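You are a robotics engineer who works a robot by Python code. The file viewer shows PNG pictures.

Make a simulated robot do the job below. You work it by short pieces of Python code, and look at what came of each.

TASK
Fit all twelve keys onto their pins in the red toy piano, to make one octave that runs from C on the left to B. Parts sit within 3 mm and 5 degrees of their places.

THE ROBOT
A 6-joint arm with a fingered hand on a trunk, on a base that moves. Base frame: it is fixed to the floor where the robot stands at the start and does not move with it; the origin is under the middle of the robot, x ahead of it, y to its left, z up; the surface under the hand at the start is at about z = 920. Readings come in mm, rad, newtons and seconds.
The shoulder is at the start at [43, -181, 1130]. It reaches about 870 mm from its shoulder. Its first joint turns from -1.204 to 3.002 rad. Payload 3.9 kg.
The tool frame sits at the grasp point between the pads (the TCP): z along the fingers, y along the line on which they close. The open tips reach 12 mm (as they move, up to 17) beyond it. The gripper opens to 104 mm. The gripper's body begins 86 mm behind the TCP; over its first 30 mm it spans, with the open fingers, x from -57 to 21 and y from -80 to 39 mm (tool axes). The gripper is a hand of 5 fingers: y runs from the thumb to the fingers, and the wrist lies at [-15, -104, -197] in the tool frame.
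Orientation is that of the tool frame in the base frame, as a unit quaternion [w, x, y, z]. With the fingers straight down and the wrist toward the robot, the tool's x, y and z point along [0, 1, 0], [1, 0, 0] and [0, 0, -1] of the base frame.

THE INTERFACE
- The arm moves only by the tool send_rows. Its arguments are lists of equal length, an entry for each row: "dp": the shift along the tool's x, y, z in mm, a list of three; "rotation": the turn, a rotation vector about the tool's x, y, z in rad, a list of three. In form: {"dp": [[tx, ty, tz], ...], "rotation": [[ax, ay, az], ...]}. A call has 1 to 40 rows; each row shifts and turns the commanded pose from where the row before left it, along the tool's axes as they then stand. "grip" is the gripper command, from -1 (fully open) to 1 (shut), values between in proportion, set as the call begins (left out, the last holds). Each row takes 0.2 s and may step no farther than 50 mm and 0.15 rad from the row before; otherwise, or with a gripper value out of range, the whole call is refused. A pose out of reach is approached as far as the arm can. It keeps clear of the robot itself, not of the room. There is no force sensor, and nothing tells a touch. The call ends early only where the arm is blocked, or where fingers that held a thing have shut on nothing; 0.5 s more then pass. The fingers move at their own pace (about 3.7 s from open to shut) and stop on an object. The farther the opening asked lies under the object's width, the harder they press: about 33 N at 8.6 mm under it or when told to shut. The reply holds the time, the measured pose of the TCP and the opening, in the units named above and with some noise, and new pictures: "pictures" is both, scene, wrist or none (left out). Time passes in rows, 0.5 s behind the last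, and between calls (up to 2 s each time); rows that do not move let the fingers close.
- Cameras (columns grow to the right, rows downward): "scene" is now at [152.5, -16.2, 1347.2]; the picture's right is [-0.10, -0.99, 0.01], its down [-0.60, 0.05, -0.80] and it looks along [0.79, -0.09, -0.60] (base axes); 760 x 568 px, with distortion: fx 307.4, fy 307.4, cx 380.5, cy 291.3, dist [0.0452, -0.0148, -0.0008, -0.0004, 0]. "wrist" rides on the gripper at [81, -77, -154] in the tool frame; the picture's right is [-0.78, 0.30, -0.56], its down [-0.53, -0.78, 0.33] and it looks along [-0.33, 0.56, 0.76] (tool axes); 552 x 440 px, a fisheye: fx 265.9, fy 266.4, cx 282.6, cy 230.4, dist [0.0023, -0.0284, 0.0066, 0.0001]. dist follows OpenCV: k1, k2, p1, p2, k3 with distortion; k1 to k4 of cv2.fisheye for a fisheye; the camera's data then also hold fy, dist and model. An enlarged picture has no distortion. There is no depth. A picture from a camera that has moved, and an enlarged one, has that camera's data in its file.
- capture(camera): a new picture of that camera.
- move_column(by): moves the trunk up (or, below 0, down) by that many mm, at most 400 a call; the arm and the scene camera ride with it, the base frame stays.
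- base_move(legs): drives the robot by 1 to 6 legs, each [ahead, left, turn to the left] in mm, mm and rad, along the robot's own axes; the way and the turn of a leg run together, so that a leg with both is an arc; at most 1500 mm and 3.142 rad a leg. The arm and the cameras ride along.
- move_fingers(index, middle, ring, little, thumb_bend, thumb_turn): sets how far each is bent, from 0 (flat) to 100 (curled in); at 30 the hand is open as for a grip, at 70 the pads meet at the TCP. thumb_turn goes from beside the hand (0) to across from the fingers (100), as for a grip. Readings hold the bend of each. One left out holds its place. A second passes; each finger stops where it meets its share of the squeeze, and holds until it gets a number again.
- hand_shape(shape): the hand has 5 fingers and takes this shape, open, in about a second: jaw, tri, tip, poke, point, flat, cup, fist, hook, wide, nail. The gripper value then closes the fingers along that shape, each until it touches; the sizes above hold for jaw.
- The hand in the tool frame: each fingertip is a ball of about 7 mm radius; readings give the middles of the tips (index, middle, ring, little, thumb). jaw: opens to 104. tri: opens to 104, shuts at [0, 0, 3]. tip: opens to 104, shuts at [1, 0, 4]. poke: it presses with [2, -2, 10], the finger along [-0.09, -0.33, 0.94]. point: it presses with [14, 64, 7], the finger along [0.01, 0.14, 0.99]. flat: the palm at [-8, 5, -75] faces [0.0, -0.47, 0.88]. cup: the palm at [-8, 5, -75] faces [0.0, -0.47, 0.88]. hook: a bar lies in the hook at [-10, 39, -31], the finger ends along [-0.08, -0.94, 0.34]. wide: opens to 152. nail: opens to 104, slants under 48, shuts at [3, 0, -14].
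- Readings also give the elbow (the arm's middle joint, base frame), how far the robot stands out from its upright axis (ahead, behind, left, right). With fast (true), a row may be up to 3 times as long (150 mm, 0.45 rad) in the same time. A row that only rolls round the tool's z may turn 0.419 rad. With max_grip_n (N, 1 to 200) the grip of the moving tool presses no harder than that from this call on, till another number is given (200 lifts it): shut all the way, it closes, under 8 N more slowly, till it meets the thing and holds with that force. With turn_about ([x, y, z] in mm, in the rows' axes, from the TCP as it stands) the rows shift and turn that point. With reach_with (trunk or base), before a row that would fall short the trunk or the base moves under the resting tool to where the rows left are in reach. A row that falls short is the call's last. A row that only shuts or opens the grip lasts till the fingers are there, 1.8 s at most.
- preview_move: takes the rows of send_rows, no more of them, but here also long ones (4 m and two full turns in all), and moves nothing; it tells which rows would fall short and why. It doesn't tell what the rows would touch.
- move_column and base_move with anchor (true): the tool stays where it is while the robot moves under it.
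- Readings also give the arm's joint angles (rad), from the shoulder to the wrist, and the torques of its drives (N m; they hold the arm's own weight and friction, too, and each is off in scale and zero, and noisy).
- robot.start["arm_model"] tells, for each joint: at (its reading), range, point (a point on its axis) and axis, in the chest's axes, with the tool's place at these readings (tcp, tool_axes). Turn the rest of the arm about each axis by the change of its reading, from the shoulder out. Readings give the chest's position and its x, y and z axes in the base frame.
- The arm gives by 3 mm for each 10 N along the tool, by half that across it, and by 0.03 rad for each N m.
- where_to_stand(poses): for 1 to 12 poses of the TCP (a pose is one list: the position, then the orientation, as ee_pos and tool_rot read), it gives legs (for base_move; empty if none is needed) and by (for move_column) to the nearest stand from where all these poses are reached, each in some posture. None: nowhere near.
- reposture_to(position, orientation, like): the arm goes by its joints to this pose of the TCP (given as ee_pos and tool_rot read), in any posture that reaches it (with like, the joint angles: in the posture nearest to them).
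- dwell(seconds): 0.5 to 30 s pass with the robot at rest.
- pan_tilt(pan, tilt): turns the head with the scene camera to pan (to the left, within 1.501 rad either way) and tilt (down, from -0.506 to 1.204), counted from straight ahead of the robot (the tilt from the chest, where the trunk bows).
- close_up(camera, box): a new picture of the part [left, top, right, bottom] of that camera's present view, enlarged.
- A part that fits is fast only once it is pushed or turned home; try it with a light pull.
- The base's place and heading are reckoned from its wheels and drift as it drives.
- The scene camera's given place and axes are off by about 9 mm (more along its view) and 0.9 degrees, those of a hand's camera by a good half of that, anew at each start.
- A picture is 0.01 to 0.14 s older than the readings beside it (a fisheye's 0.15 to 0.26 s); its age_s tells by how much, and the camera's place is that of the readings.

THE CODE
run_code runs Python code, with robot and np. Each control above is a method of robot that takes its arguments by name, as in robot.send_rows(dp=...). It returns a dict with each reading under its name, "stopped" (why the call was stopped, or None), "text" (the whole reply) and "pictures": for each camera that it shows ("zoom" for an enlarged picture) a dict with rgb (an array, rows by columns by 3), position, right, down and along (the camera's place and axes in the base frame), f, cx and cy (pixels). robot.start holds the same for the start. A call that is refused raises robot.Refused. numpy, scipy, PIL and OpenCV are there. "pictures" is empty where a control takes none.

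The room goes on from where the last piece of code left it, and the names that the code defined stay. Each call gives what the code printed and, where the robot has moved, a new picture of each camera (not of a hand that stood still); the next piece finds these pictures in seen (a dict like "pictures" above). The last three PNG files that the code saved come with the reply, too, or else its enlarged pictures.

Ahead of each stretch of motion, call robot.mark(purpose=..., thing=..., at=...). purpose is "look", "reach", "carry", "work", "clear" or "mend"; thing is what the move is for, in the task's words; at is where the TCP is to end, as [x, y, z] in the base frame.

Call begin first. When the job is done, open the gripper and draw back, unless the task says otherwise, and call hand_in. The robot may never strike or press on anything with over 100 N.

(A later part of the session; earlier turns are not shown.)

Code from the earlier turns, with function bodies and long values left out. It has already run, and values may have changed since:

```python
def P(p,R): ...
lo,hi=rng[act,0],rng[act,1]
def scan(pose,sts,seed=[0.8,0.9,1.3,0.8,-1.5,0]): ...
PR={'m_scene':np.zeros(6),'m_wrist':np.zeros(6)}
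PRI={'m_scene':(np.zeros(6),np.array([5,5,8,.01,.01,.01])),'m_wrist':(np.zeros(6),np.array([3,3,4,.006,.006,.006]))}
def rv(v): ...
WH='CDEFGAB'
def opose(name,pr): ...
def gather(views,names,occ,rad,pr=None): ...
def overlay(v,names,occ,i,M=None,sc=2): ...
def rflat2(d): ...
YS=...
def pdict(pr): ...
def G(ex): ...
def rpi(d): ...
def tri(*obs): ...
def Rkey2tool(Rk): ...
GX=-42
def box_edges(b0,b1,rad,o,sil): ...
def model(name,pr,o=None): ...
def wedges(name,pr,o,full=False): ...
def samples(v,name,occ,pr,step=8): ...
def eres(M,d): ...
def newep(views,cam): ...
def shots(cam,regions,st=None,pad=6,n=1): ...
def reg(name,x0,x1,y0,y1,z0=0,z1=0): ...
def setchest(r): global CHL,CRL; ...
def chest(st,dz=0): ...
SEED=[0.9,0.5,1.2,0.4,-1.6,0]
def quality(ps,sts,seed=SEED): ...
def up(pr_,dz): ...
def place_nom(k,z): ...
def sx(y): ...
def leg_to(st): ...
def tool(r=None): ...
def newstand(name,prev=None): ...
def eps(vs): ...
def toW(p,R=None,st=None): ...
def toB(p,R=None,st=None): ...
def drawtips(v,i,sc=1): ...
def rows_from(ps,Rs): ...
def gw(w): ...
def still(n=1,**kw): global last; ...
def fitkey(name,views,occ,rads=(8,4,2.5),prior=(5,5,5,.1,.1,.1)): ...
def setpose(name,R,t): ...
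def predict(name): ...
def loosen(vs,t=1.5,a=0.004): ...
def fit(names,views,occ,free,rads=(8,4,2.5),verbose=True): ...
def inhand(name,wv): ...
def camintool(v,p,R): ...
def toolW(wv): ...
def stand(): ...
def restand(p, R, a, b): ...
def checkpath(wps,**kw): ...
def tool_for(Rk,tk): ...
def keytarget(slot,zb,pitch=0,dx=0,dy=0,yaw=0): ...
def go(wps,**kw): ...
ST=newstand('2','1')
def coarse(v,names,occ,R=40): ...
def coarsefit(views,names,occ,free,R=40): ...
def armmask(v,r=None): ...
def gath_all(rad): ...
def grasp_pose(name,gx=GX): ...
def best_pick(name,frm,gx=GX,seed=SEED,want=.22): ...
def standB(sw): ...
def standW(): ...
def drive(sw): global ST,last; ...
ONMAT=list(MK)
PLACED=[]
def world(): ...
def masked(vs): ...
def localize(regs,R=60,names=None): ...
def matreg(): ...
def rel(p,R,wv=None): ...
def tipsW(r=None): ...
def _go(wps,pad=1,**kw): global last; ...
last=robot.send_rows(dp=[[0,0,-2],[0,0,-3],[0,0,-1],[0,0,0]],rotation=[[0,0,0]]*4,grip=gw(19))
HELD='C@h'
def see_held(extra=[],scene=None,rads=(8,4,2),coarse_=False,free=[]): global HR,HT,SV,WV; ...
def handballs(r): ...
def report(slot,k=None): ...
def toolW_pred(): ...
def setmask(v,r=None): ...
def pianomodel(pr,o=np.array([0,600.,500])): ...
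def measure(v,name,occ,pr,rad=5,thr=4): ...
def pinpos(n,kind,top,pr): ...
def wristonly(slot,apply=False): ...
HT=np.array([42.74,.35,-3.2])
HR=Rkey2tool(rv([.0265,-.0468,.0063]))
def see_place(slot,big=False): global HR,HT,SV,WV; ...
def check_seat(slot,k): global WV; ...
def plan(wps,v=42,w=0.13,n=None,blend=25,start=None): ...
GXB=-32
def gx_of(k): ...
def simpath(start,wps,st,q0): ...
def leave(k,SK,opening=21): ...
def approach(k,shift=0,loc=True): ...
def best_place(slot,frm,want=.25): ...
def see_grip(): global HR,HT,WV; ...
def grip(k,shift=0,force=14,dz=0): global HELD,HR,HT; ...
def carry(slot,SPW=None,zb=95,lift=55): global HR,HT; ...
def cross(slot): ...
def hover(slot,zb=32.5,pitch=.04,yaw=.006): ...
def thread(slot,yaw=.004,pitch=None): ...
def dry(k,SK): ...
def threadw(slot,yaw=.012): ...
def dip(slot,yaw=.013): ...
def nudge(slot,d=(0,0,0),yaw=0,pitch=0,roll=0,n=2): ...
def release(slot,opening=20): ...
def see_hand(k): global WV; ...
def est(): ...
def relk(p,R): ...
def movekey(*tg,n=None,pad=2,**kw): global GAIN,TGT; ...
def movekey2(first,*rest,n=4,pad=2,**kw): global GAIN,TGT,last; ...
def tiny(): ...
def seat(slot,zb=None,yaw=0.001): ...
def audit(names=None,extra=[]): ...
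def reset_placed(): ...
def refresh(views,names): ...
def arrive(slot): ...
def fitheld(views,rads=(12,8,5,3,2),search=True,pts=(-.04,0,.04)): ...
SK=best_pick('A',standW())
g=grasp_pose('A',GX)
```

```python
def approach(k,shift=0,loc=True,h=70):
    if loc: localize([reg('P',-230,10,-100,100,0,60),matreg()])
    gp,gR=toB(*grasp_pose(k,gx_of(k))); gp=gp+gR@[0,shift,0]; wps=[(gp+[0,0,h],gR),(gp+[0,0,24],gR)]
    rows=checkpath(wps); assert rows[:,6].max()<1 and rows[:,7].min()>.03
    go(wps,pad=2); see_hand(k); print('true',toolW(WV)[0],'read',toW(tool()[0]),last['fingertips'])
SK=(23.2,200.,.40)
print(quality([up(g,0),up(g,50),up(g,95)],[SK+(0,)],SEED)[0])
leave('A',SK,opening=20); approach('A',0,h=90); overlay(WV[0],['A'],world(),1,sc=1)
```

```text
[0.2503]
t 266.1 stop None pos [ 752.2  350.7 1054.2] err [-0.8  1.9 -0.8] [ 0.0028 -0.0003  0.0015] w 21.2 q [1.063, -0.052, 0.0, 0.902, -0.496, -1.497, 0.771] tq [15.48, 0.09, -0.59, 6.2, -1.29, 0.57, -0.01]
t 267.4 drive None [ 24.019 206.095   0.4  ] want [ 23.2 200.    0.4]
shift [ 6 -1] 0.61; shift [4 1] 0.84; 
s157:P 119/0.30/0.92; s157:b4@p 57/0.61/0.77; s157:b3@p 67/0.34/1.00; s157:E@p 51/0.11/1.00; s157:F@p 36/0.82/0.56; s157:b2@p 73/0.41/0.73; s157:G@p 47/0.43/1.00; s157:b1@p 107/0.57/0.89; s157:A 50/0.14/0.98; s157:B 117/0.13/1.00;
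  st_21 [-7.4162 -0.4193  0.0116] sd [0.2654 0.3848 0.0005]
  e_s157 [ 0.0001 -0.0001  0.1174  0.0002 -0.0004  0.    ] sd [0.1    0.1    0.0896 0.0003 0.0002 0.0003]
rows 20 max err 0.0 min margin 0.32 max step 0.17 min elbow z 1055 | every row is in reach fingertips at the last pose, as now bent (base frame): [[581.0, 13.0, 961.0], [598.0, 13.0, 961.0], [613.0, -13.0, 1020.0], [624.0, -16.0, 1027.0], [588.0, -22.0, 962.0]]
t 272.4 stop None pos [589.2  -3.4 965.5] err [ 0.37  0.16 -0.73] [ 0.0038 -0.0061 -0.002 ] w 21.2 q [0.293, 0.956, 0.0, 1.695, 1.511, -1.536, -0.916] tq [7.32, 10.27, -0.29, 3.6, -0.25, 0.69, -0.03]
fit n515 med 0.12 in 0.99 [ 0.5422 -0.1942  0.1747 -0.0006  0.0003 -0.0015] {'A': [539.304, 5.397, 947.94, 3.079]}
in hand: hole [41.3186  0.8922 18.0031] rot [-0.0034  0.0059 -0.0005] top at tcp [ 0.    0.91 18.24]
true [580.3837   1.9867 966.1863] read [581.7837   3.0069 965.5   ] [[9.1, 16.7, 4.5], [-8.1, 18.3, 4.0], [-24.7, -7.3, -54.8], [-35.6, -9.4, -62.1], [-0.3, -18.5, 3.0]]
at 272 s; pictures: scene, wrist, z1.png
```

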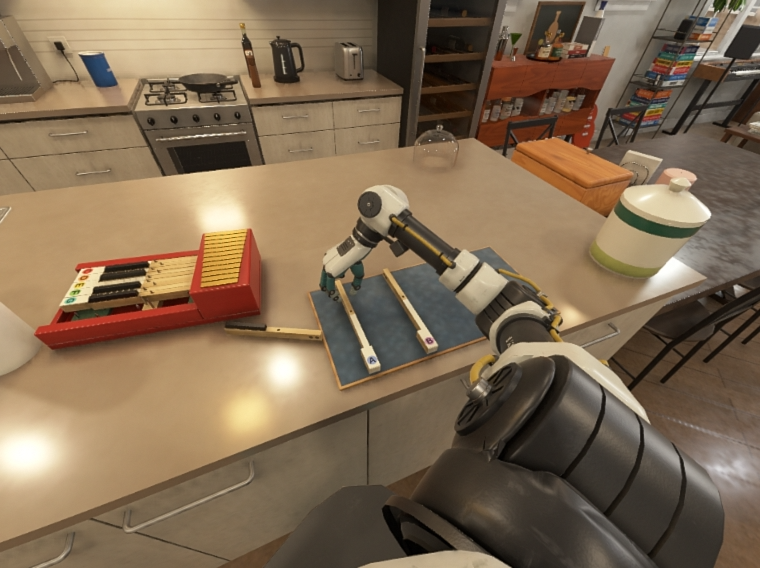

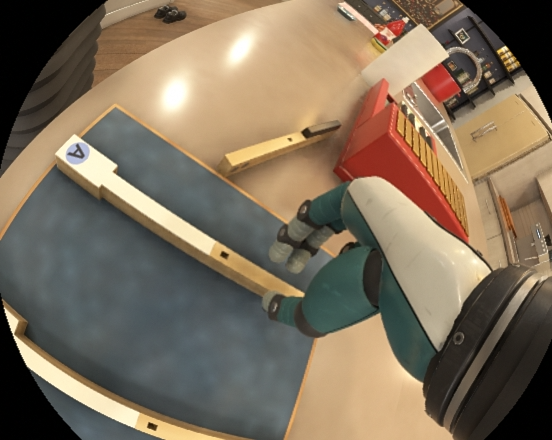

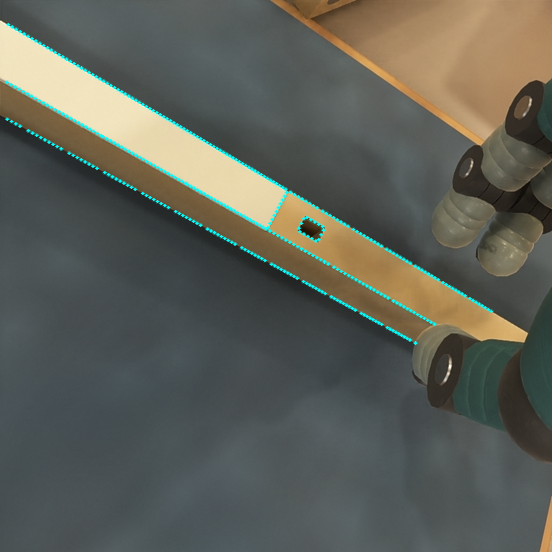

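```python
grip('A',0,force=15,dz=0); overlay(WV[0],[HELD],world()+[HELD],1,sc=1)
```

```text
t 273.7 stop None pos [589.8  -2.5 941.6] err [-0.25  0.12  0.05] [-0.0022  0.0044  0.0025] w 21.2 q [0.286, 0.906, 0.0, 1.646, 1.471, -1.534, -0.962] tq [7.53, 10.78, -0.37, 3.98, 0.0, 0.65, -0.05]
t 275.3 None [589.9, -2.9, 941.6] w 8.1 [[8.6, 11.6, 3.4], [-9.3, 12.0, 3.4], [-24.2, -6.7, -60.8], [-35.3, -8.3, -67.0], [-0.2, -11.5, 2.5]] [67.0, 67.0, 99.0, 100.0, 67.0, 100.0]
w160:A@h 159/0.22/1.00; w160:A@h 127/0.13/0.99;
  o_A@h [540.5884   8.1385 948.2736   3.0702  -0.0072   0.0388] sd [0.1505 0.2815 0.555  0.0026 0.005  0.0031]
in hand: hole [42.3073  2.2229 -6.2618] rot [0.0392 0.0042 0.0104] top at tcp [ 0.    1.78 -6.09]
at 275 s; pictures: scene, wrist, z1.png
```

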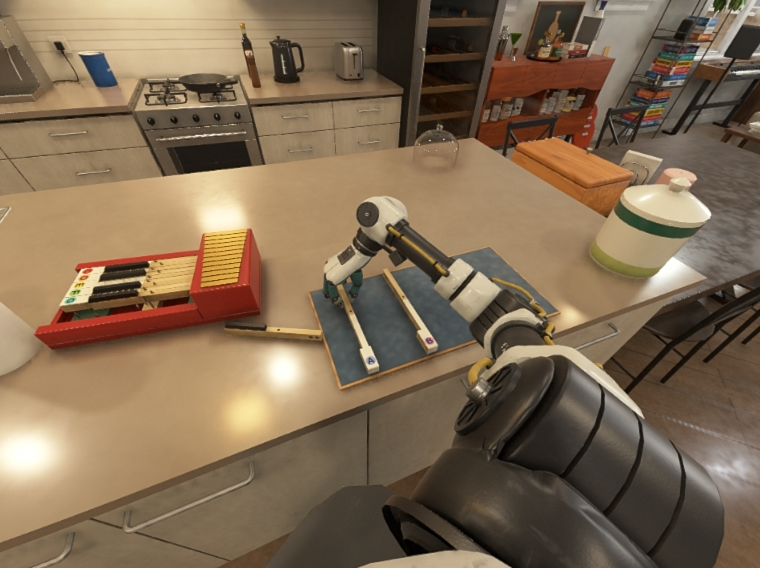

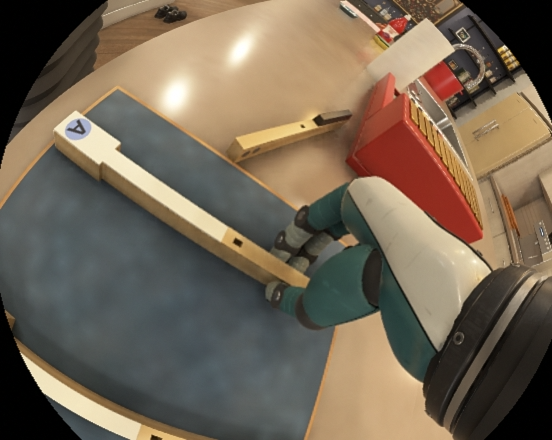

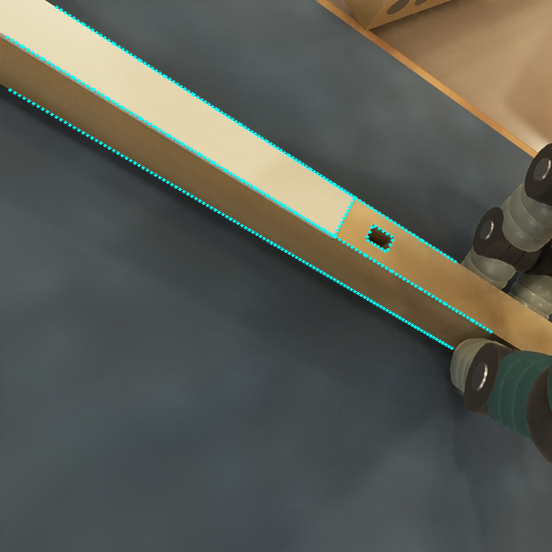

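```python
SP=best_place('A',standW(),want=.3)
def carry_clear(slot,SPW,zb=95,lift=55,droop=.08):
    k=HELD; L=155 if k[0] in WH else 120
    hp,hR=tool_for(*keytarget(slot,zb,0.03,dy=2)); cp_,cR_=toB(*restand(hp,hR,SPW,standW()))
    p,R=tool(); ps,Rs=plan([(p+[0,0,lift],R),(cp_,cR_)],n=40)
    RP,tP=opose('P',PR); m=1e9
    xs=np.linspace(-120,L,30); kp=np.c_[xs,0*xs,-20-np.maximum(xs+HT[0],0)*droop]
    for p_,R_ in zip(ps,Rs):
        pw,Rw=toW(p_,R_); q=((pw+(HT+kp@HR.T)@Rw.T)); l=(q-tP)@RP
        ins=(l[:,0]>-245)&(l[:,0]<-95)&(np.abs(l[:,1])<112)
        if ins.any(): m=min(m,(q[ins,2]-1024).min())
    print('end',toW(cp_),'min clearance over box',m); return m
for lift in (55,80,100,115): carry_clear('A',SP,lift=lift)
```

```text
stand [ 23.2 200.    0.6] quality 0.30 [   0.96   -0.1     0.83   -0.63   -1.38    0.8    71.09 1113.09]
end [ 744.3581  228.7185 1063.5865] min clearance over box -13.639964592093293
end [ 744.3581  228.7185 1063.5865] min clearance over box -4.568988913194289
end [ 744.3581  228.7185 1063.5865] min clearance over box 0.5977223821009829
end [ 744.3581  228.7185 1063.5865] min clearance over box 6.39088032689142
at 275 s; pictures: none, as the robot has not moved
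```

```python
for lift,zb in ((100,105),(110,105),(120,105),(100,112),(110,110)): print(lift,zb,end=' '); carry_clear('A',SP,lift=lift,zb=zb)
```

```text
100 105 end [ 744.3624  228.7208 1073.5865] min clearance over box 7.401514667609035
110 105 end [ 744.3624  228.7208 1073.5865] min clearance over box 11.534717634259323
120 105 end [ 744.3624  228.7208 1073.5865] min clearance over box 14.742119548031269
100 112 end [ 744.3654  228.7224 1080.5865] min clearance over box 12.164169267464331
110 110 end [ 744.3645  228.7219 1078.5865] min clearance over box 14.914095212821849
at 275 s; pictures: none, as the robot has not moved
```

```python
carry('A',SP,zb=105,lift=110); tiny()
```

```text
rows 21 max err 0.0 min margin 0.28 max step 0.18 min elbow z 1057 | every row is in reach fingertips at the last pose, as now bent (base frame): [[770.0, 223.0, 1069.0], [763.0, 207.0, 1069.0], [739.0, 201.0, 1134.0], [733.0, 191.0, 1140.0], [746.0, 223.0, 1070.0]]
t 280.3 stop None pos [ 755.1  219.1 1072.2] err [-0.92 -0.79 -1.23] [-0.0053  0.0015  0.0056] w 8.1 q [1.042, -0.091, 0.0, 0.991, -0.552, -1.538, 0.74] tq [15.13, -0.49, -0.48, 5.83, -1.47, 0.7, 0.0]
t 281.6 drive None [ 18.327 194.492   0.601] want [ 23.2 200.    0.6]
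at 282 s; pictures: scene, wrist, z1.png
```

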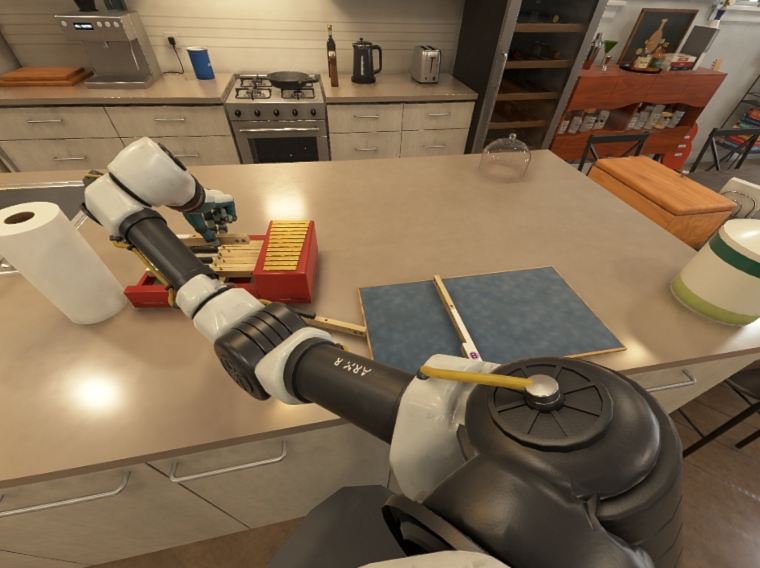

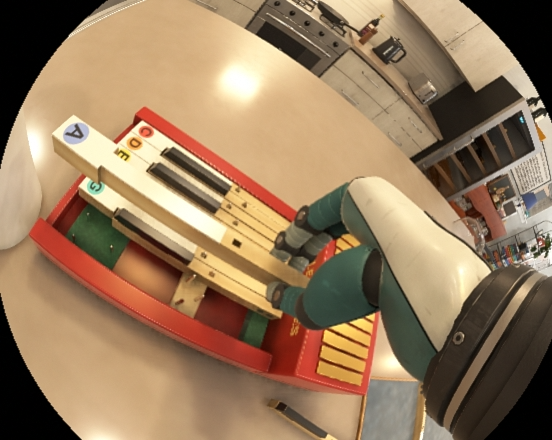

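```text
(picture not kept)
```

```python
arrive('A'); overlay(WV[0],[HELD],world()+[HELD],1,sc=1)
```

```text
shift [-8  3] 0.54; shift [-7  3] 0.61; 
s161:P 42/0.39/0.86; s161:b4@p 38/0.10/0.97; s161:D@p 58/0.21/0.98; s161:b3@p 64/0.24/0.97; s161:E@p 57/0.11/1.00; s161:F@p 38/0.75/0.95; s161:b2@p 38/0.37/0.97; s161:G@p 39/0.10/1.00; s161:b1@p 41/0.15/1.00; s161:P 122/0.19/0.93; s161:b4@p 48/0.17/0.98; s161:D@p 70/0.29/0.99; s161:b3@p 71/0.25/0.99; s161:E@p 64/0.10/1.00; s161:F@p 47/0.70/0.96; s161:b2@p 42/0.41/0.90; s161:G@p 42/0.08/1.00; s161:b1@p 46/0.19/1.00;
  st_22 [-7.5973 -0.0428  0.0074] sd [0.3086 0.4692 0.0006]
  e_s161 [-0.      0.      0.0192  0.0001  0.     -0.    ] sd [0.1    0.1    0.0937 0.0003 0.0002 0.0003]
piano n2424 med 0.17 in 0.94; key n450 med 0.16 in 0.94; [-0.3572  2.3889  0.4607 -0.0018  0.0013 -0.0001]
in hand: hole [42.5647  1.5721 -5.8236] rot [ 0.0403 -0.0145  0.0033] top at tcp [ 0.    1.45 -6.44]
[[8.6, 11.6, 3.4], [-9.3, 12.0, 3.4]] [-0.2, -11.5, 2.5]
>> A@h on A hole bottom [  0.02   0.92 105.02] front slot [ -0.03  -0.13 101.68] yaw,pitch,roll [-0.0082  0.0263  0.0077]
>> A@h on A hole bottom [  0.03   0.91 104.98] front slot [ -0.02  -0.12 101.64] yaw,pitch,roll [-0.0081  0.0263  0.0077]
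>> b1@p on G# hole bottom [-0.81  0.2   0.12] front slot [-0.81 -0.39  0.14] yaw,pitch,roll [-0.0058 -0.0002  0.0085]
>> G@p on G hole bottom [-0.9   0.05  0.08] front slot [-0.9   0.13  0.06] yaw,pitch,roll [0.0007 0.0002 0.0059]
at 282 s; pictures: z1.png
```

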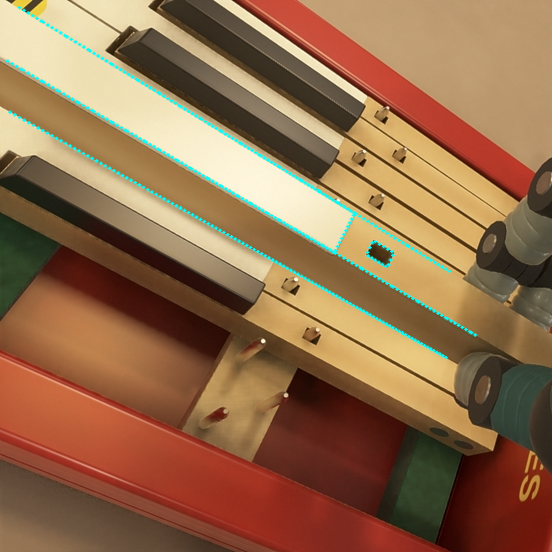

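```python
hover('A',34,.02,.012); overlay(WV[0],[HELD],world()+[HELD],1,sc=1)
```

```text
t 283.9 stop None pos [ 740.2  356.1 1000.4] err [-1.21 -0.79 -1.84] [-0.0044 -0.0012  0.0017] w 7.1 q [0.932, -0.084, 0.0, 0.955, -0.557, -1.391, 0.798] tq [14.79, -0.49, -0.26, 6.55, -1.42, 0.83, 0.02]
piano n1804 med 0.26 in 0.92; key n737 med 0.14 in 0.95; [-1.8592 -0.6044 -0.4277  0.0004  0.0015 -0.0013]
in hand: hole [42.2397  0.1409 -5.9768] rot [ 0.0267 -0.0155 -0.0201] top at tcp [ 0.01  1.   -6.62]
[[8.6, 11.6, 3.4], [-9.3, 12.0, 3.4]] [-1.4, -11.3, 2.9]
>> A@h on A hole bottom [-1.02 -0.01 33.66] front slot [-1.12  3.95 30.76] yaw,pitch,roll [ 0.0312  0.0228 -0.0167]
at 284 s; pictures: scene, wrist, z1.png
```

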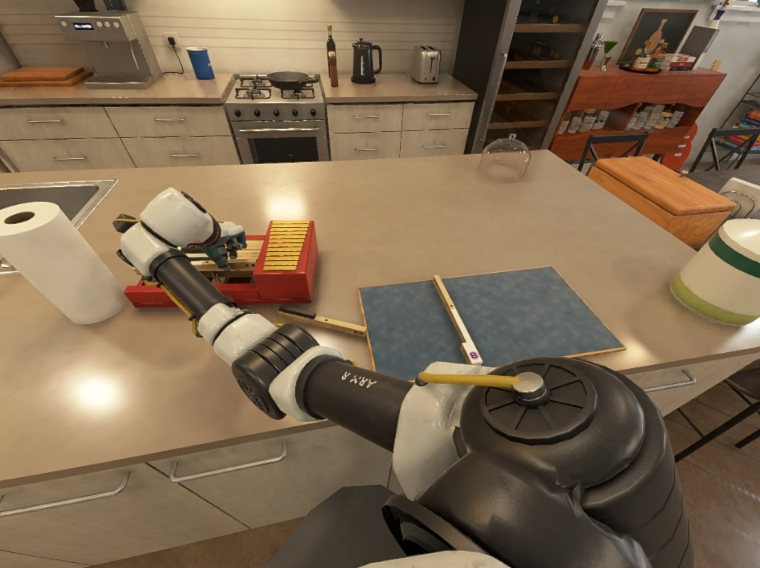

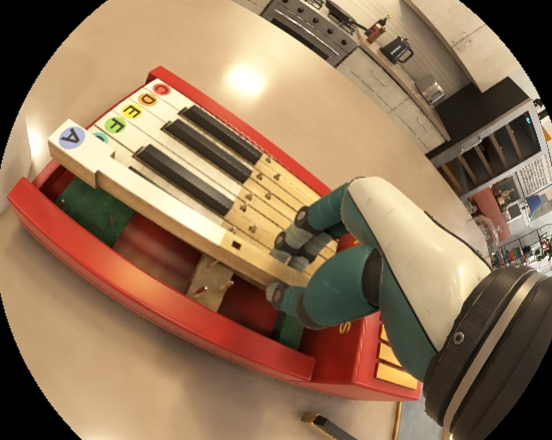

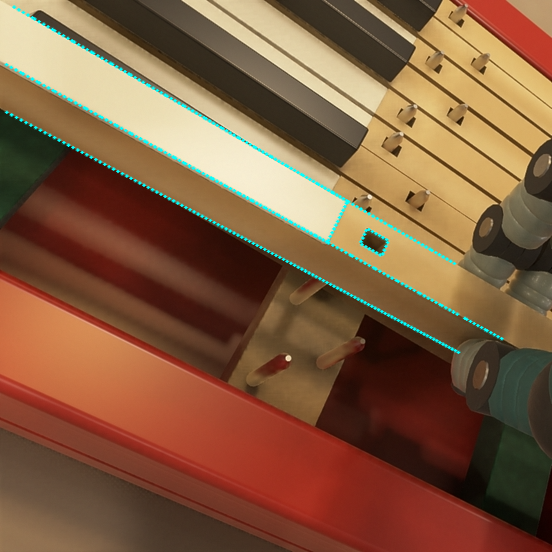

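```python
threadw('A'); overlay(WV[0],[HELD],world()+[HELD],1,sc=1)
```

```text
t 285.6 stop None err [-0.82  1.56  2.21] [ 0.0049 -0.0005 -0.0024] w 7.7 tq [15.15, 0.08, -0.43, 6.59, -1.25, 0.93, 0.03]
piano n1859 med 0.29 in 0.92; key n713 med 0.16 in 0.97; [-0.9599  1.7906  0.0551  0.0002  0.0002 -0.0011]
in hand: hole [42.3707  0.733  -5.8789] rot [ 0.0305 -0.0147 -0.0107] top at tcp [ 0.01  1.2  -6.5 ]
[[8.6, 11.6, 3.4], [-9.3, 12.0, 3.4]] [-1.4, -11.3, 2.9]
>> A@h on A hole bottom [ 1.05  0.19 24.33] front slot [ 1.05  0.5  23.04] yaw,pitch,roll [0.0024 0.0102 0.006 ]
at 286 s; pictures: scene, wrist, z1.png
```

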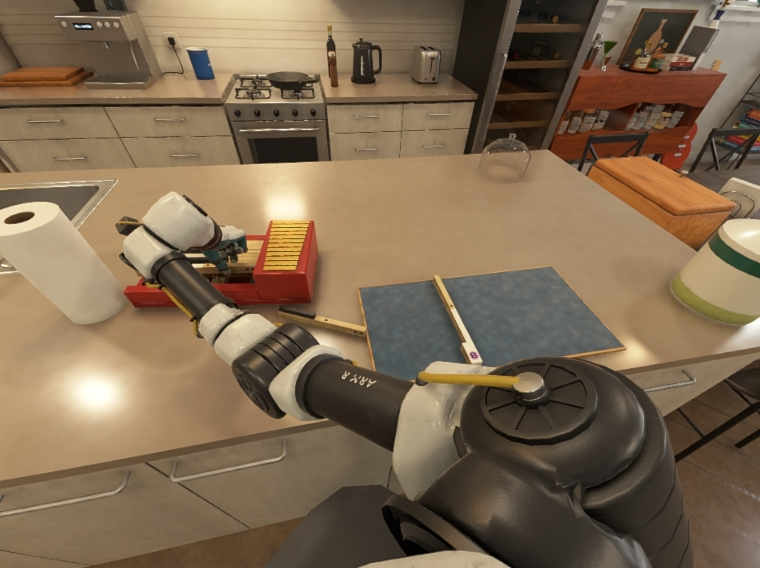

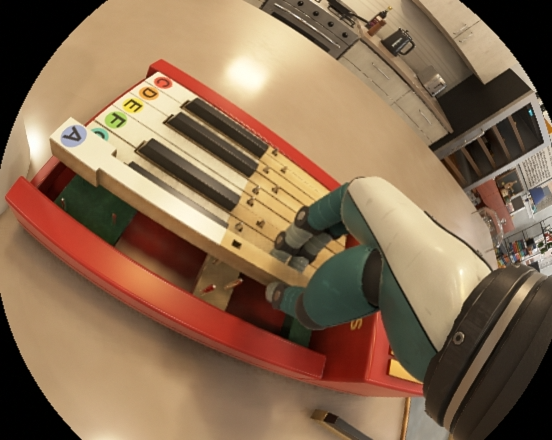

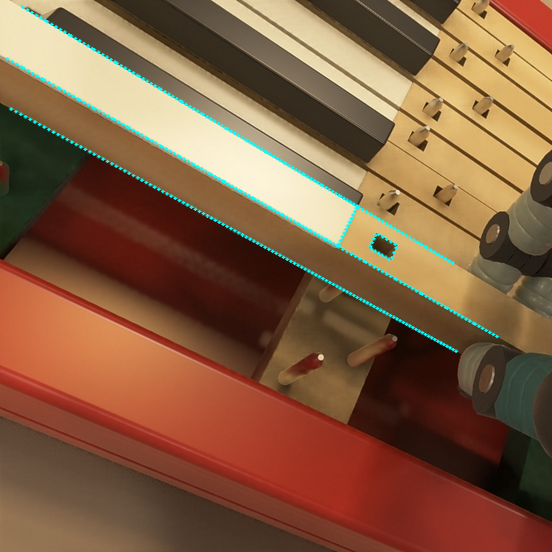

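```python
dip('A'); overlay(WV[0],[HELD],world()+[HELD],1,sc=1)
```

```text
t 286.9 stop None err [-0.48 -0.91 -1.47] [ 0.0027  0.0007 -0.0025] w 7.7 tq [15.09, -0.36, 0.05, 7.23, -1.54, 0.64, 0.01]
piano n1804 med 0.27 in 0.92; key n735 med 0.16 in 0.96; [-0.7829  1.6519 -0.0927  0.0032  0.0009 -0.0019]
in hand: hole [42.3964  0.724  -5.7658] rot [ 0.0319 -0.0151 -0.0124] top at tcp [ 0.01  1.26 -6.4 ]
[[8.6, 11.6, 3.4], [-9.3, 12.0, 3.4]] [-1.4, -11.3, 2.9]
>> A@h on A hole bottom [ 0.35  0.18 19.97] front slot [ 0.06  1.93 11.64] yaw,pitch,roll [0.0138 0.0657 0.0064]
at 287 s; pictures: scene, wrist, z1.png
```

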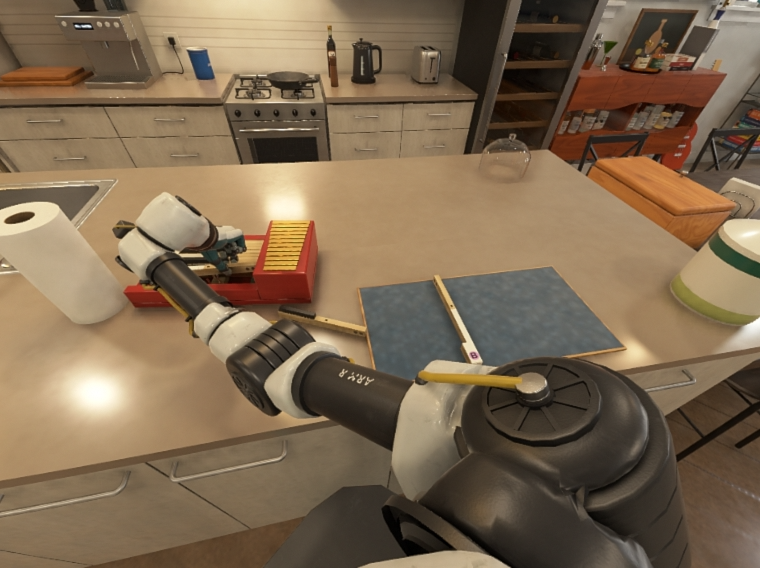

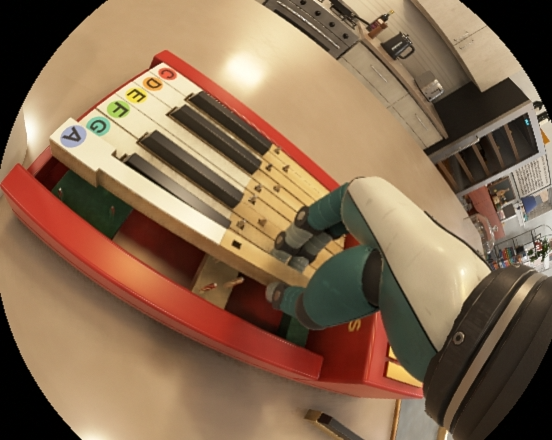

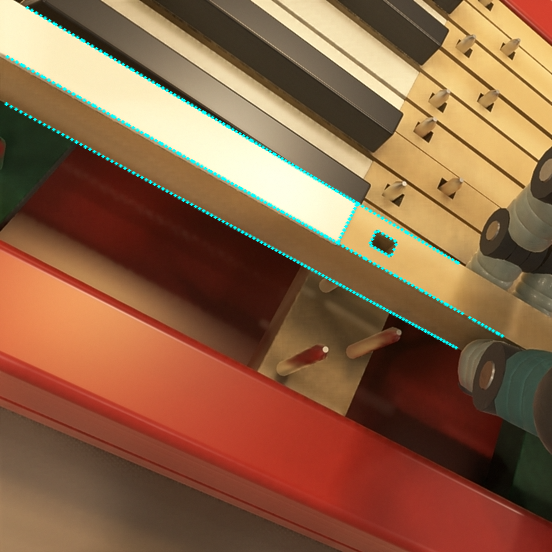

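```python
seat('A',yaw=.002); release('A')
```

```text
zb 15.759478975040476
t 288.2 stop None err [0.65 1.61 1.84] [ 0.0007 -0.0006 -0.001 ] w 7.7 tq [15.25, -0.63, -0.28, 7.12, -1.42, 0.72, -0.01]
piano n1879 med 0.26 in 0.94; key n740 med 0.16 in 0.97; [ 0.1652  0.726   0.2164 -0.0001 -0.0004  0.0014]
in hand: hole [42.3573  0.8328 -5.1969] rot [ 0.0316 -0.0211 -0.0124] top at tcp [ 0.01  1.37 -6.08]
[[8.6, 11.6, 3.4], [-9.3, 12.0, 3.4]] [-1.4, -11.3, 2.9]
>> A@h on A hole bottom [ 0.11 -0.32 15.8 ] front slot [-0.62  0.35  2.27] yaw,pitch,roll [0.0053 0.1067 0.0028]
t 289.8 None [739.6, 358.1, 986.7] w 19.2 [[9.3, 17.1, 4.1], [-8.5, 17.6, 4.4], [-24.6, -6.3, -55.9], [-36.5, -8.9, -62.4], [-0.6, -17.1, 3.3]] [62.0, 62.0, 96.0, 96.0, 63.0, 100.0]
w167:A@p 164/0.17/1.00; w167:A@p 162/0.21/0.98; w167:A@p 151/0.11/0.86; w167:A@p 100/0.11/1.00;
  o_A@p [736.575  403.0647 973.3538   1.3787  -0.0001   0.0049] sd [0.1341 0.1145 0.2922 0.0015 0.0029 0.0017]
>> A@p on A hole bottom [-0.79  0.1  -0.11] front slot [-0.79  0.18 -0.04] yaw,pitch,roll [ 0.0007 -0.0005  0.0045]
at 290 s; pictures: scene, wrist, z1.png
```

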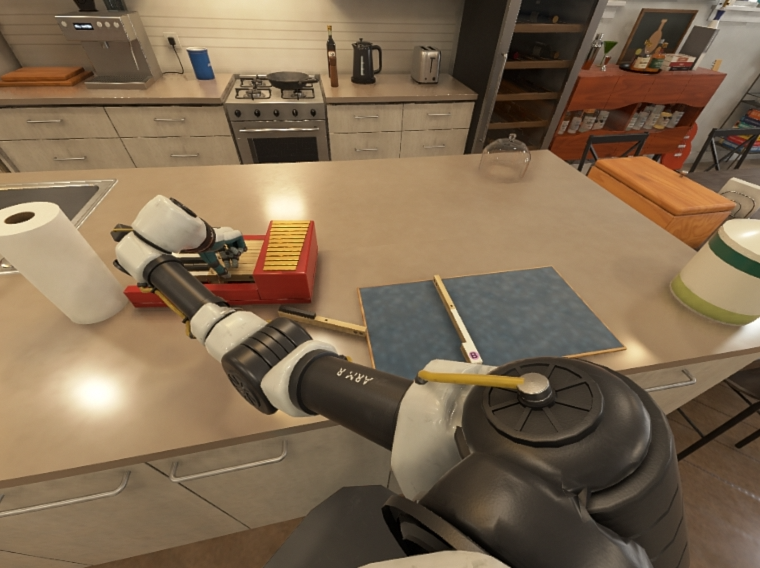

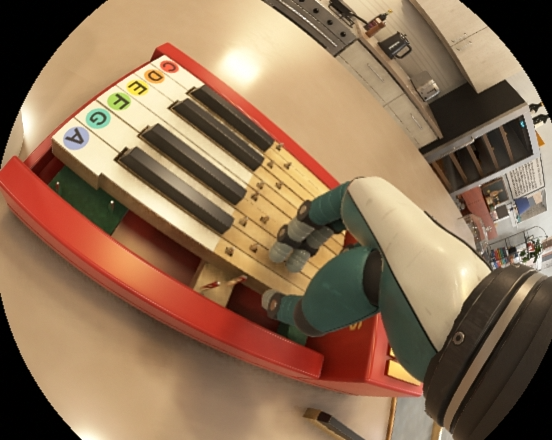

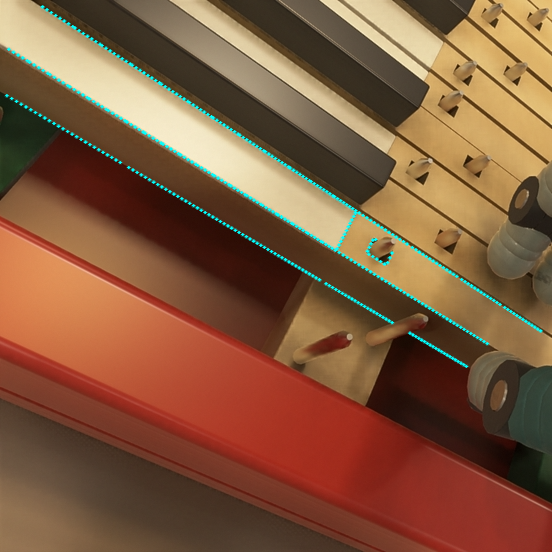

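```python
print({k:np.round(v,2) for k,v in PR.items() if not k.startswith(('e_','st_','o_'))})
print(YS)
print(SEED)
g=grasp_pose('b5',GXB); print(g)
print(quality([up(g,0),up(g,50),up(g,110)],[tuple(standW())+(0,)]))
print(last['joint angles'],lo,hi)
```

```text
{'m_scene': array([-2.42,  3.68,  6.59,  0.02,  0.02, -0.01]), 'm_wrist': array([ 0.43,  1.82, -0.64,  0.01, -0.  ,  0.01]), 'p_A': array([537.11,   6.87, 949.  ]), 'p_G': array([534.15, -37.13, 949.02]), 'p_b1': array([547.41, -81.79, 948.85]), 'p_B': array([ 528.65, -124.69,  948.87]), 'p_E': array([ 525.8 , -168.4 ,  948.96]), 'p_b2': array([ 539.04, -213.34,  948.84]), 'p_Ar': array([644.51,   0.17, 948.71]), 'p_Gr': array([642.19, -43.95, 948.71]), 'p_Br': array([ 635.98, -131.49,  948.85]), 'p_Er': array([ 633.55, -175.41,  948.78]), 'p_b1r': array([639.2 , -87.63, 948.81]), 'p_b2r': array([ 630.3 , -219.03,  948.76]), 'p_Bf': array([ 377.44, -109.74,  948.71]), 'p_Ef': array([ 374.67, -153.39,  949.03]), 'p_Af': array([386.37,  18.29, 948.83]), 'p_Gf': array([382.92, -28.88, 948.83]), 'p_C': array([ 492.04, -261.01,  948.86]), 'p_b3': array([ 533.75, -300.93,  948.77]), 'p_F': array([ 514.76, -343.93,  948.78]), 'p_D': array([ 512.24, -387.56,  948.82]), 'p_b4': array([ 599.09, -435.24,  948.76]), 'p_Cr': array([ 599.62, -269.55,  948.78]), 'p_Fr': array([ 622.06, -350.18,  948.78]), 'p_Dr': array([ 619.  , -394.47,  948.87]), 'p_b3r': array([ 624.92, -306.33,  948.69]), 'p_Cf': array([ 339.56, -252.94,  948.68]), 'p_Ff': array([ 362.86, -338.58,  948.86]), 'p_Df': array([ 360.48, -377.61,  949.11]), 'kd': array([ 19.91, 107.99, 103.05, 152.05,  22.64,   2.3 ,  10.38,   1.  ]), 'bd': array([ 92.03, 115.93,  26.11, 115.59,  11.44,   5.51,   4.46,   5.7 ,   3.08]), 'w_C': array([12.47,  5.11]), 'w_D': array([12.49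,  0.07]), 'w_E': array([12.48, -5.05]), 'w_F': array([12.48,  5.09]), 'w_G': array([12.59,  1.74]), 'w_A': array([12.5 , -1.71]), 'w_B': array([12.52, -5.12]), 'w_b1': array([12.56, -0.  ]), 'w_b2': array([12.58, -0.  ]), 'w_b3': array([12.52,  0.  ]), 'w_b4': array([12.56,  0.  ]), 'w_b5': array([12.55,  0.  ]), 'pd': array([ -16.  ,  126.99,   85.99,   28.28,    8.25,   -7.77,  -15.45,   76.02,  139.87,  -21.99,    5.94,   84.3 ,  106.96,   20.19,  167.06, -114.07, -227.97,
         66.47,  -30.03,    2.72,  155.51,    1.  ,    1.95]), 'pr': array([3.33, 4.37]), 'dy': array([-0.18, -0.04,  0.01,  0.1 ,  0.12, -0.14, -0.09, -0.03, -0.  ,  0.04,  0.08,  0.08])}
{'C': -75.5, 'C#': -61.25, 'D': -47, 'D#': -32.75, 'E': -18.5, 'F': -5, 'F#': 8.417, 'G': 21.833, 'G#': 35.25, 'A': 48.667, 'A#': 62.083, 'B': 75.5}
[0.9, 0.5, 1.2, 0.4, -1.6, 0]
(array([544.3989, 137.1365, 935.9849]), array([[ 0.4963,  0.8682,  0.0001],
       [ 0.8682, -0.4963, -0.0002],
       [-0.0001,  0.0001, -1.    ]]))
(array([-1.]), array([[[  0.1568,   0.0973,   2.02  ,  -0.49  ,  -1.8176,   0.9071,  80.1701, 960.5341]],

       [[  0.2589,   0.1093,   2.0843,  -0.5018,  -1.9618,   0.8205,  72.5298, 970.3535]],

       [[  0.4151,   0.1191,   2.1256,  -0.5392,  -2.0071,   0.7007,  69.4484, 991.326 ]]]))
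[0.976, -0.099, 0.0, 0.813, -0.618, -1.379, 0.834] [-1.1519 -0.4014  0.0349 -2.8623 -2.0071 -3.002 ] [2.9671 2.5656 2.5133 2.8623 2.0071 3.002 ]
at 290 s; pictures: none, as the robot has not moved
```

```python
HTs,HRs=HT.copy(),HR.copy()
HT=np.array([32,0,-5.]); HR=Rkey2tool(rv([.03,-.03,0]))
ps=[up(g,0),up(g,50),up(g,100)]+[P(*tool_for(*keytarget('A#',zb,pt))) for zb,pt in ((14,.126),(80,.03))]
sts=[(sx(y)+dx,y,h,0) for y in np.arange(0,601,20) for h in np.arange(-.2,.8,.04) for dx in (-5,-20,-35,-50,-70,-100)]
ql,Qs=quality(ps,sts); A_=np.array(sts); frm=standW()
for j in np.argsort(-ql)[:8]: print(A_[j,:3],ql[j].round(2),Qs[0][j].round(2),Qs[3][j].round(2))
print('pick only')
ql,Qs=quality(ps[:3],sts); cost=np.hypot(A_[:,0]-frm[0],A_[:,1]-frm[1])+200*np.abs(A_[:,2]-frm[2])
for want in (.1,.15,.2,.25,.3):
    j=np.argmax(np.minimum(ql,want)*4000-cost); print(want,A_[j,:3],ql[j].round(2),Qs[0][j].round(2),Qs[2][j].round(2))
HT,HR=HTs,HRs
print(last['text'])
```

```text
[  3.28 580.     0.04] 0.36 [   0.37    0.54    1.6     0.21   -1.39    0.53   87.9  1026.39] [   0.95   -0.05    0.92   -0.28   -1.22    0.23   77.5  1109.76]
[  4.6  600.     0.04] 0.35 [   0.37    0.59    1.57    0.26   -1.36    0.53   85.83 1034.28] [   0.94   -0.01    0.93   -0.24   -1.22    0.21   78.2  1108.31]
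[  4.6 600.    0. ] 0.35 [   0.43    0.51    1.53    0.21   -1.37    0.47   91.74 1030.07] [   0.98   -0.05    0.87   -0.26   -1.19    0.21   72.53 1117.94]
[ 19.6 600.    0. ] 0.35 [   0.37    0.54    1.6     0.23   -1.38    0.5    87.78 1027.55] [   0.92   -0.06    0.99   -0.26   -1.24    0.19   83.83 1100.56]
[-15.4  600.     0.08] 0.34 [   0.39    0.62    1.51    0.27   -1.34    0.54   84.79 1041.68] [   1.      0.04    0.82   -0.22   -1.17    0.23   67.4  1123.78]
[-16.72 580.     0.08] 0.33 [   0.39    0.57    1.54    0.22   -1.37    0.55   87.26 1033.92] [   1.      0.      0.81   -0.26   -1.17    0.26   66.72 1125.23]
[  1.96 560.     0.08] 0.33 [   0.32    0.56    1.66    0.21   -1.42    0.6    83.5  1024.17] [   0.93   -0.04    0.96   -0.29   -1.24    0.26   81.5  1102.89]
[-18.04 560.     0.12] 0.33 [   0.33    0.6     1.61    0.22   -1.39    0.62   83.15 1031.95] [   0.98    0.01    0.86   -0.27   -1.2     0.29   71.64 1117.16]
pick only
0.1 [ 23.2 200.    0.4] 0.1 [  0.27  -0.18   1.88  -0.68  -1.65   0.7   93.8  974.76] [   0.48   -0.2     1.97   -0.74   -1.9     0.52   86.22 1005.34]
0.15 [  8.2  200.     0.36] 0.15 [  0.32  -0.21   1.8   -0.69  -1.62   0.69  97.9  982.42] [   0.52   -0.22    1.89   -0.74   -1.86    0.53   91.57 1014.2 ]
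0.2 [-43.12 180.     0.36] 0.21 [   0.46   -0.17    1.58   -0.65   -1.57    0.76  107.87 1001.27] [   0.63   -0.18    1.67   -0.68   -1.8     0.62  105.74 1034.66]
0.25 [-71.8  200.     0.32] 0.26 [   0.54   -0.13    1.46   -0.59   -1.53    0.76  109.66 1012.94] [   0.7    -0.14    1.56   -0.61   -1.75    0.64  111.73 1046.68]
0.3 [-63.88 320.     0.12] 0.3 [   0.55   -0.09    1.46   -0.46   -1.46    0.58  107.9  1014.37] [   0.71   -0.1     1.56   -0.47   -1.7     0.48  109.39 1048.12]
time: 289.8
ee_pos: [739.6, 358.1, 986.7]
tool_rot: [0.039, 0.775, 0.63, -0.022]
grip_width: 19.2
shape: tri
bend: [62.0, 62.0, 96.0, 96.0, 63.0, 100.0]
fingertips: [[9.3, 17.1, 4.1], [-8.5, 17.6, 4.4], [-24.6, -6.3, -55.9], [-36.5, -8.9, -62.4], [-0.6, -17.1, 3.3]]
joint angles: [0.976, -0.099, 0.0, 0.813, -0.618, -1.379, 0.834]
joint torques: [15.03, -0.26, -0.43, 6.4, -1.42, 0.6, 0.0]
elbow: [363.1, 241.9, 1119.2]
joints allow a turn about the tool's z of: [0.349, -1.571]
trunk travel left (down, up): [-386.0, 72.0]
robot x, y, heading: [28.0, 194.6, 0.589]
stands out: [725.0, 317.0, 296.0, 313.0]
chest position: [12.7, 182.0, 1281.8]
chest axes: [[0.8303, 0.5571, -0.0168], [-0.5572, 0.8304, 0.0018], [0.015, 0.0079, 0.9999]]
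head pan, tilt: [-0.852, 0.801]
at 290 s; pictures: none, as the robot has not moved
```

```python
for st in [(-43.12,180,.36,0),(-71.8,200,.32,0),(-72,200,.28,0),(-100,200,.3,0),(-63.88,320,.12,0)]:
    Q,e,el,m=scan(up(g,0),[st],SEED); print(st,Q.round(2),e,el,m)
NAME='black key (A#)'; SK=(-72.,200.,.30); dry('b5',SK)
```

```text
(-43.12, 180, 0.36, 0) [[ 0.46 -0.17  1.58 -0.65 -1.57  0.76]] [0.] [[ 173.1772  127.5846 1001.2659]] [0.2309]
(-71.8, 200, 0.32, 0) [[ 0.54 -0.13  1.46 -0.59 -1.53  0.76]] [0.] [[ 166.5436  133.7189 1012.9384]] [0.2693]
(-72, 200, 0.28, 0) [[ 0.56 -0.18  1.42 -0.62 -1.5   0.75]] [0.] [[ 163.4192  139.7433 1018.7759]] [0.2237]
(-100, 200, 0.3, 0) [[ 0.62 -0.12  1.31 -0.58 -1.47  0.79]] [0.] [[ 159.8296  132.684  1030.1163]] [0.2789]
(-63.88, 320, 0.12, 0) [[ 0.55 -0.09  1.46 -0.46 -1.46  0.58]] [0.] [[ 162.6364  194.9301 1014.3678]] [0.31]
after drive [ 656.686   153.9179 1055.    ] err 0.0 margin 0.24 step 0.16
at 290 s; pictures: none, as the robot has not moved
```

```python
SK=(-72.,200.,.31)
leave('b5',SK,opening=20)
vs=localize([reg('P',-230,10,-100,100,0,60),matreg()],names=[a for a in world() if a!='b5'])
sv=masked(shots('scene',[reg('b5',-100,125,-40,40)],ST)); overlay(sv[0],['b5'],world(),1,sc=1)
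```

```text
t 291.1 stop None pos [ 738.3  359.8 1055.2] err [-1.3  1.7  0.2] [-0.0028  0.0003 -0.0017] w 19.2 q [1.037, -0.084, 0.0, 0.958, -0.522, -1.52, 0.763] tq [14.55, -0.13, -0.61, 6.59, -1.3, 0.75, 0.02]
t 293.2 drive None [-70.715 203.493   0.299] want [-72.   200.     0.31]
shift [16 -7] 0.57; shift [13  0] 0.84; 
s168:P 87/0.19/0.90; s168:b4@p 79/0.21/1.00; s168:b3@p 83/0.27/0.90; s168:E@p 68/0.25/0.82; s168:F@p 32/0.43/0.88; s168:b2@p 89/1.36/0.42; s168:G@p 41/0.18/1.00; s168:b1@p 96/0.34/0.96; s168:A@p 111/0.17/1.00; s168:B 223/0.12/0.98;
  st_23 [-7.1608  0.025   0.0155] sd [0.1834 0.2883 0.0004]
  e_s168 [ 0.      0.      0.0877 -0.     -0.0004  0.    ] sd [0.1    0.1    0.0912 0.0002 0.0001 0.0003]
at 293 s; pictures: scene, wrist, z1.png
```

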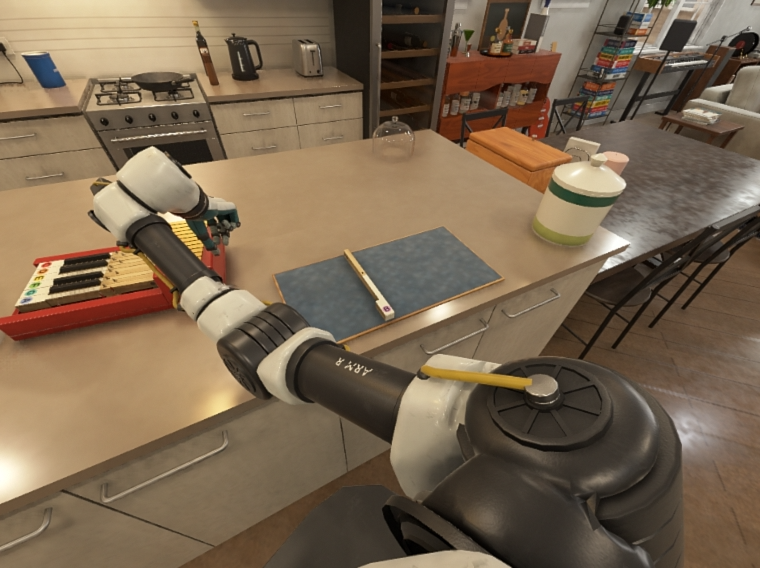

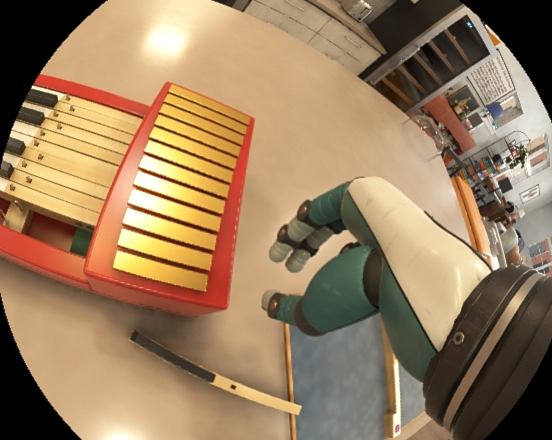

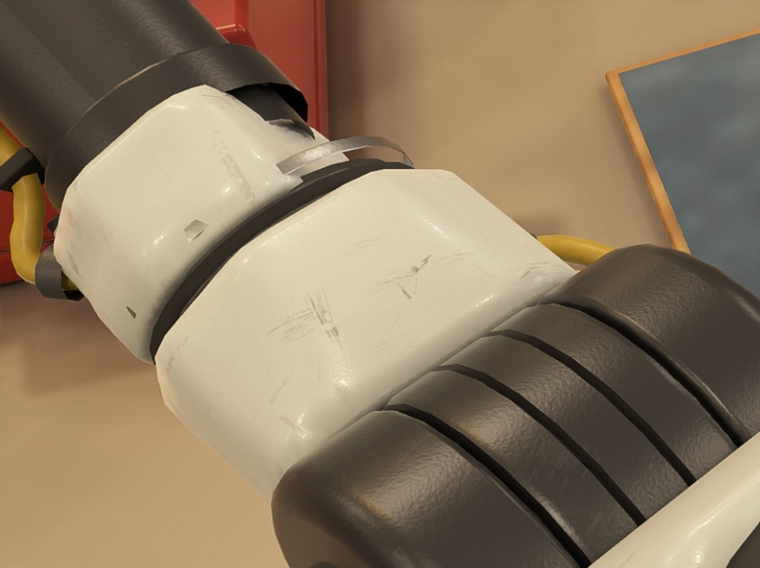

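```python
WV=masked(shots('wrist',[reg('b5',-100,20,-30,30),reg('b5',0,125,-30,30),reg('P',-230,-110,-100,105,0,60),reg('P',-110,40,-100,105,0,25)],ST)); loosen(WV,2,.003)
fit(['P']+PLACED,WV,world(),eps(WV),rads=(10,6,3,2),verbose=False); print(PR[eps(WV)[0]])
o5=PR['o_b5'].copy(); PRI['o_b5']=(o5.copy(),np.array([3,3,4,.02,.02,.001]))
M=fit(['P','b5']+PLACED,WV,world(),eps(WV)+['o_b5'],rads=(10,6,3,2)); print(o5,PR['o_b5'])
overlay(WV[0],['b5'],world(),1,sc=1); overlay(WV[1],['b5'],world(),2,sc=1); WV5a=WV
```

```text
[-0.7779  0.4061  1.1961 -0.0013 -0.0009  0.0004]
w170:P 185/0.18/0.97; w170:C@p 82/0.11/0.96; w170:b4@p 79/0.16/0.97; w170:D@p 76/0.13/0.97; w170:b3@p 77/0.21/0.99; w170:E@p 67/0.13/0.97; w170:F@p 59/0.53/0.88; w170:b2@p 54/0.15/0.61; w170:G@p 59/0.10/0.97; w170:b1@p 56/0.33/0.98; w170:A@p 79/0.24/1.00; w170:P 143/0.12/0.98; w170:C@p 67/0.16/1.00; w170:b4@p 108/0.32/0.97; w170:D@p 68/0.11/1.00; w170:b3@p 100/0.19/0.99; w170:E@p 83/0.29/1.00; w170:F@p 64/0.45/0.95; w170:b2@p 65/0.59/0.63; w170:G@p 70/0.32/1.00; w170:b1@p 82/0.30/0.96; w170:A@p 104/0.06/0.97;
  e_w170 [-0.7208  0.3333  1.2414 -0.001  -0.0006  0.0005] sd [0.1549 0.1914 0.1819 0.0007 0.0007 0.0004]
  o_b5 [558.3957 163.9685 943.917    1.0285   0.0351  -0.0006] sd [0.1137 0.1381 0.3763 0.0005 0.0024 0.001 ]
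[560.2789 164.9189 941.6818   1.0515   0.0001  -0.0001] [558.3957 163.9685 943.917    1.0285   0.0351  -0.0006]
at 293 s; pictures: z1.png, z2.png
```

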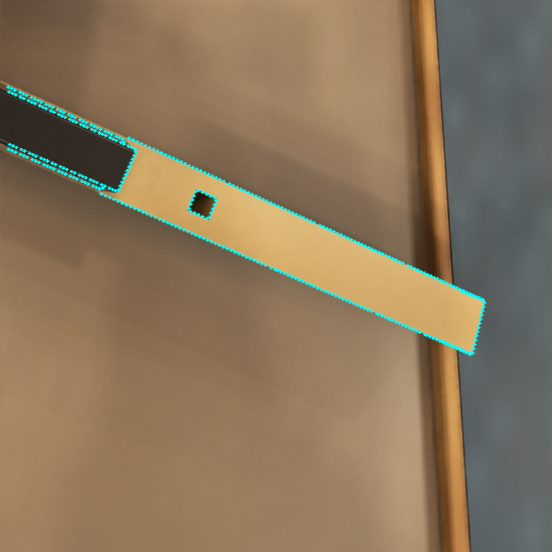

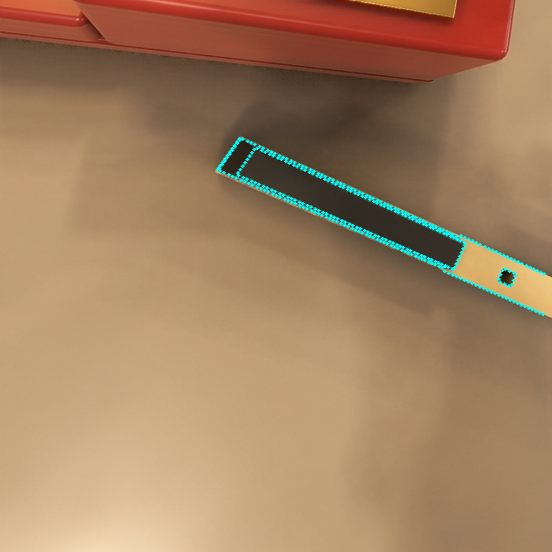

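```python
def see_hand(k):
    global WV
    WV=masked(shots('wrist',[reg(k,-60,40,-45,45),reg(k,30,150 if k in WH else 120,-25,35),reg('P',-230,-150,-100,100,0,60)],ST)); loosen(WV,2,.003)
    sv=masked(shots('scene',[reg(k,-100,150,-50,50)],ST))
    o=PR['o_'+k].copy()
    if k=='b5': o[2]=944.4; o[4]=.039; o[5]=0; PRI['o_'+k]=(o,np.array([1,1,.5,.01,.002,.01]))
    else: o[2]=947.95; o[4:]=0; PRI['o_'+k]=(o,np.array([1,1,.05,.01,2e-4,2e-4]))
    M=fit(ONMAT+['P'],WV+sv,world(),eps(WV+sv)+['o_'+k],rads=(10,6,3,2),verbose=False)
    e=np.abs(eres([m for m in M if m[1]==k],PR)); print('fit n%d med %.2f in %.2f'%(len(e),np.median(e),np.mean(e<1)),PR[eps(WV)[0]],PR['o_'+k]); assert np.mean(e<1)>.85
    return inhand(k,WV)
approach('b5',0,loc=False,h=75); overlay(WV[0],['b5'],world(),1,sc=1)
```

```text
rows 8 max err 0.0 min margin 0.25 max step 0.16 min elbow z 1023 | every row is in reach fingertips at the last pose, as now bent (base frame): [[570.0, 125.0, 959.0], [562.0, 110.0, 960.0], [533.0, 110.0, 1019.0], [525.0, 102.0, 1027.0], [535.0, 136.0, 960.0]]
t 295.3 stop None pos [551.1 127.6 963. ] err [ 0.1  -0.27 -0.34] [-0.0041 -0.0018 -0.0018] w 19.2 q [0.585, -0.157, 0.0, 1.475, -0.653, -1.607, 0.726] tq [11.14, -0.76, -0.45, 6.14, -1.32, 0.72, -0.02]
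fit n488 med 0.19 in 0.88 [ 0.2244  2.6686  2.2271 -0.004  -0.0004 -0.0023] [558.1319 163.8464 943.892    1.0273   0.0361  -0.0101]
in hand: hole [33.2972  0.3332 19.3864] rot [-0.0056  0.0067  0.0002] top at tcp [ 0.    0.33 19.61]
true [540.9999 136.2992 964.6837] read [541.8997 136.1333 963.    ] [[9.3, 17.1, 4.1], [-8.5, 17.6, 4.4], [-24.9, -7.4, -54.8], [-36.5, -8.9, -62.4], [-0.6, -17.1, 3.3]]
at 295 s; pictures: scene, wrist, z1.png
```

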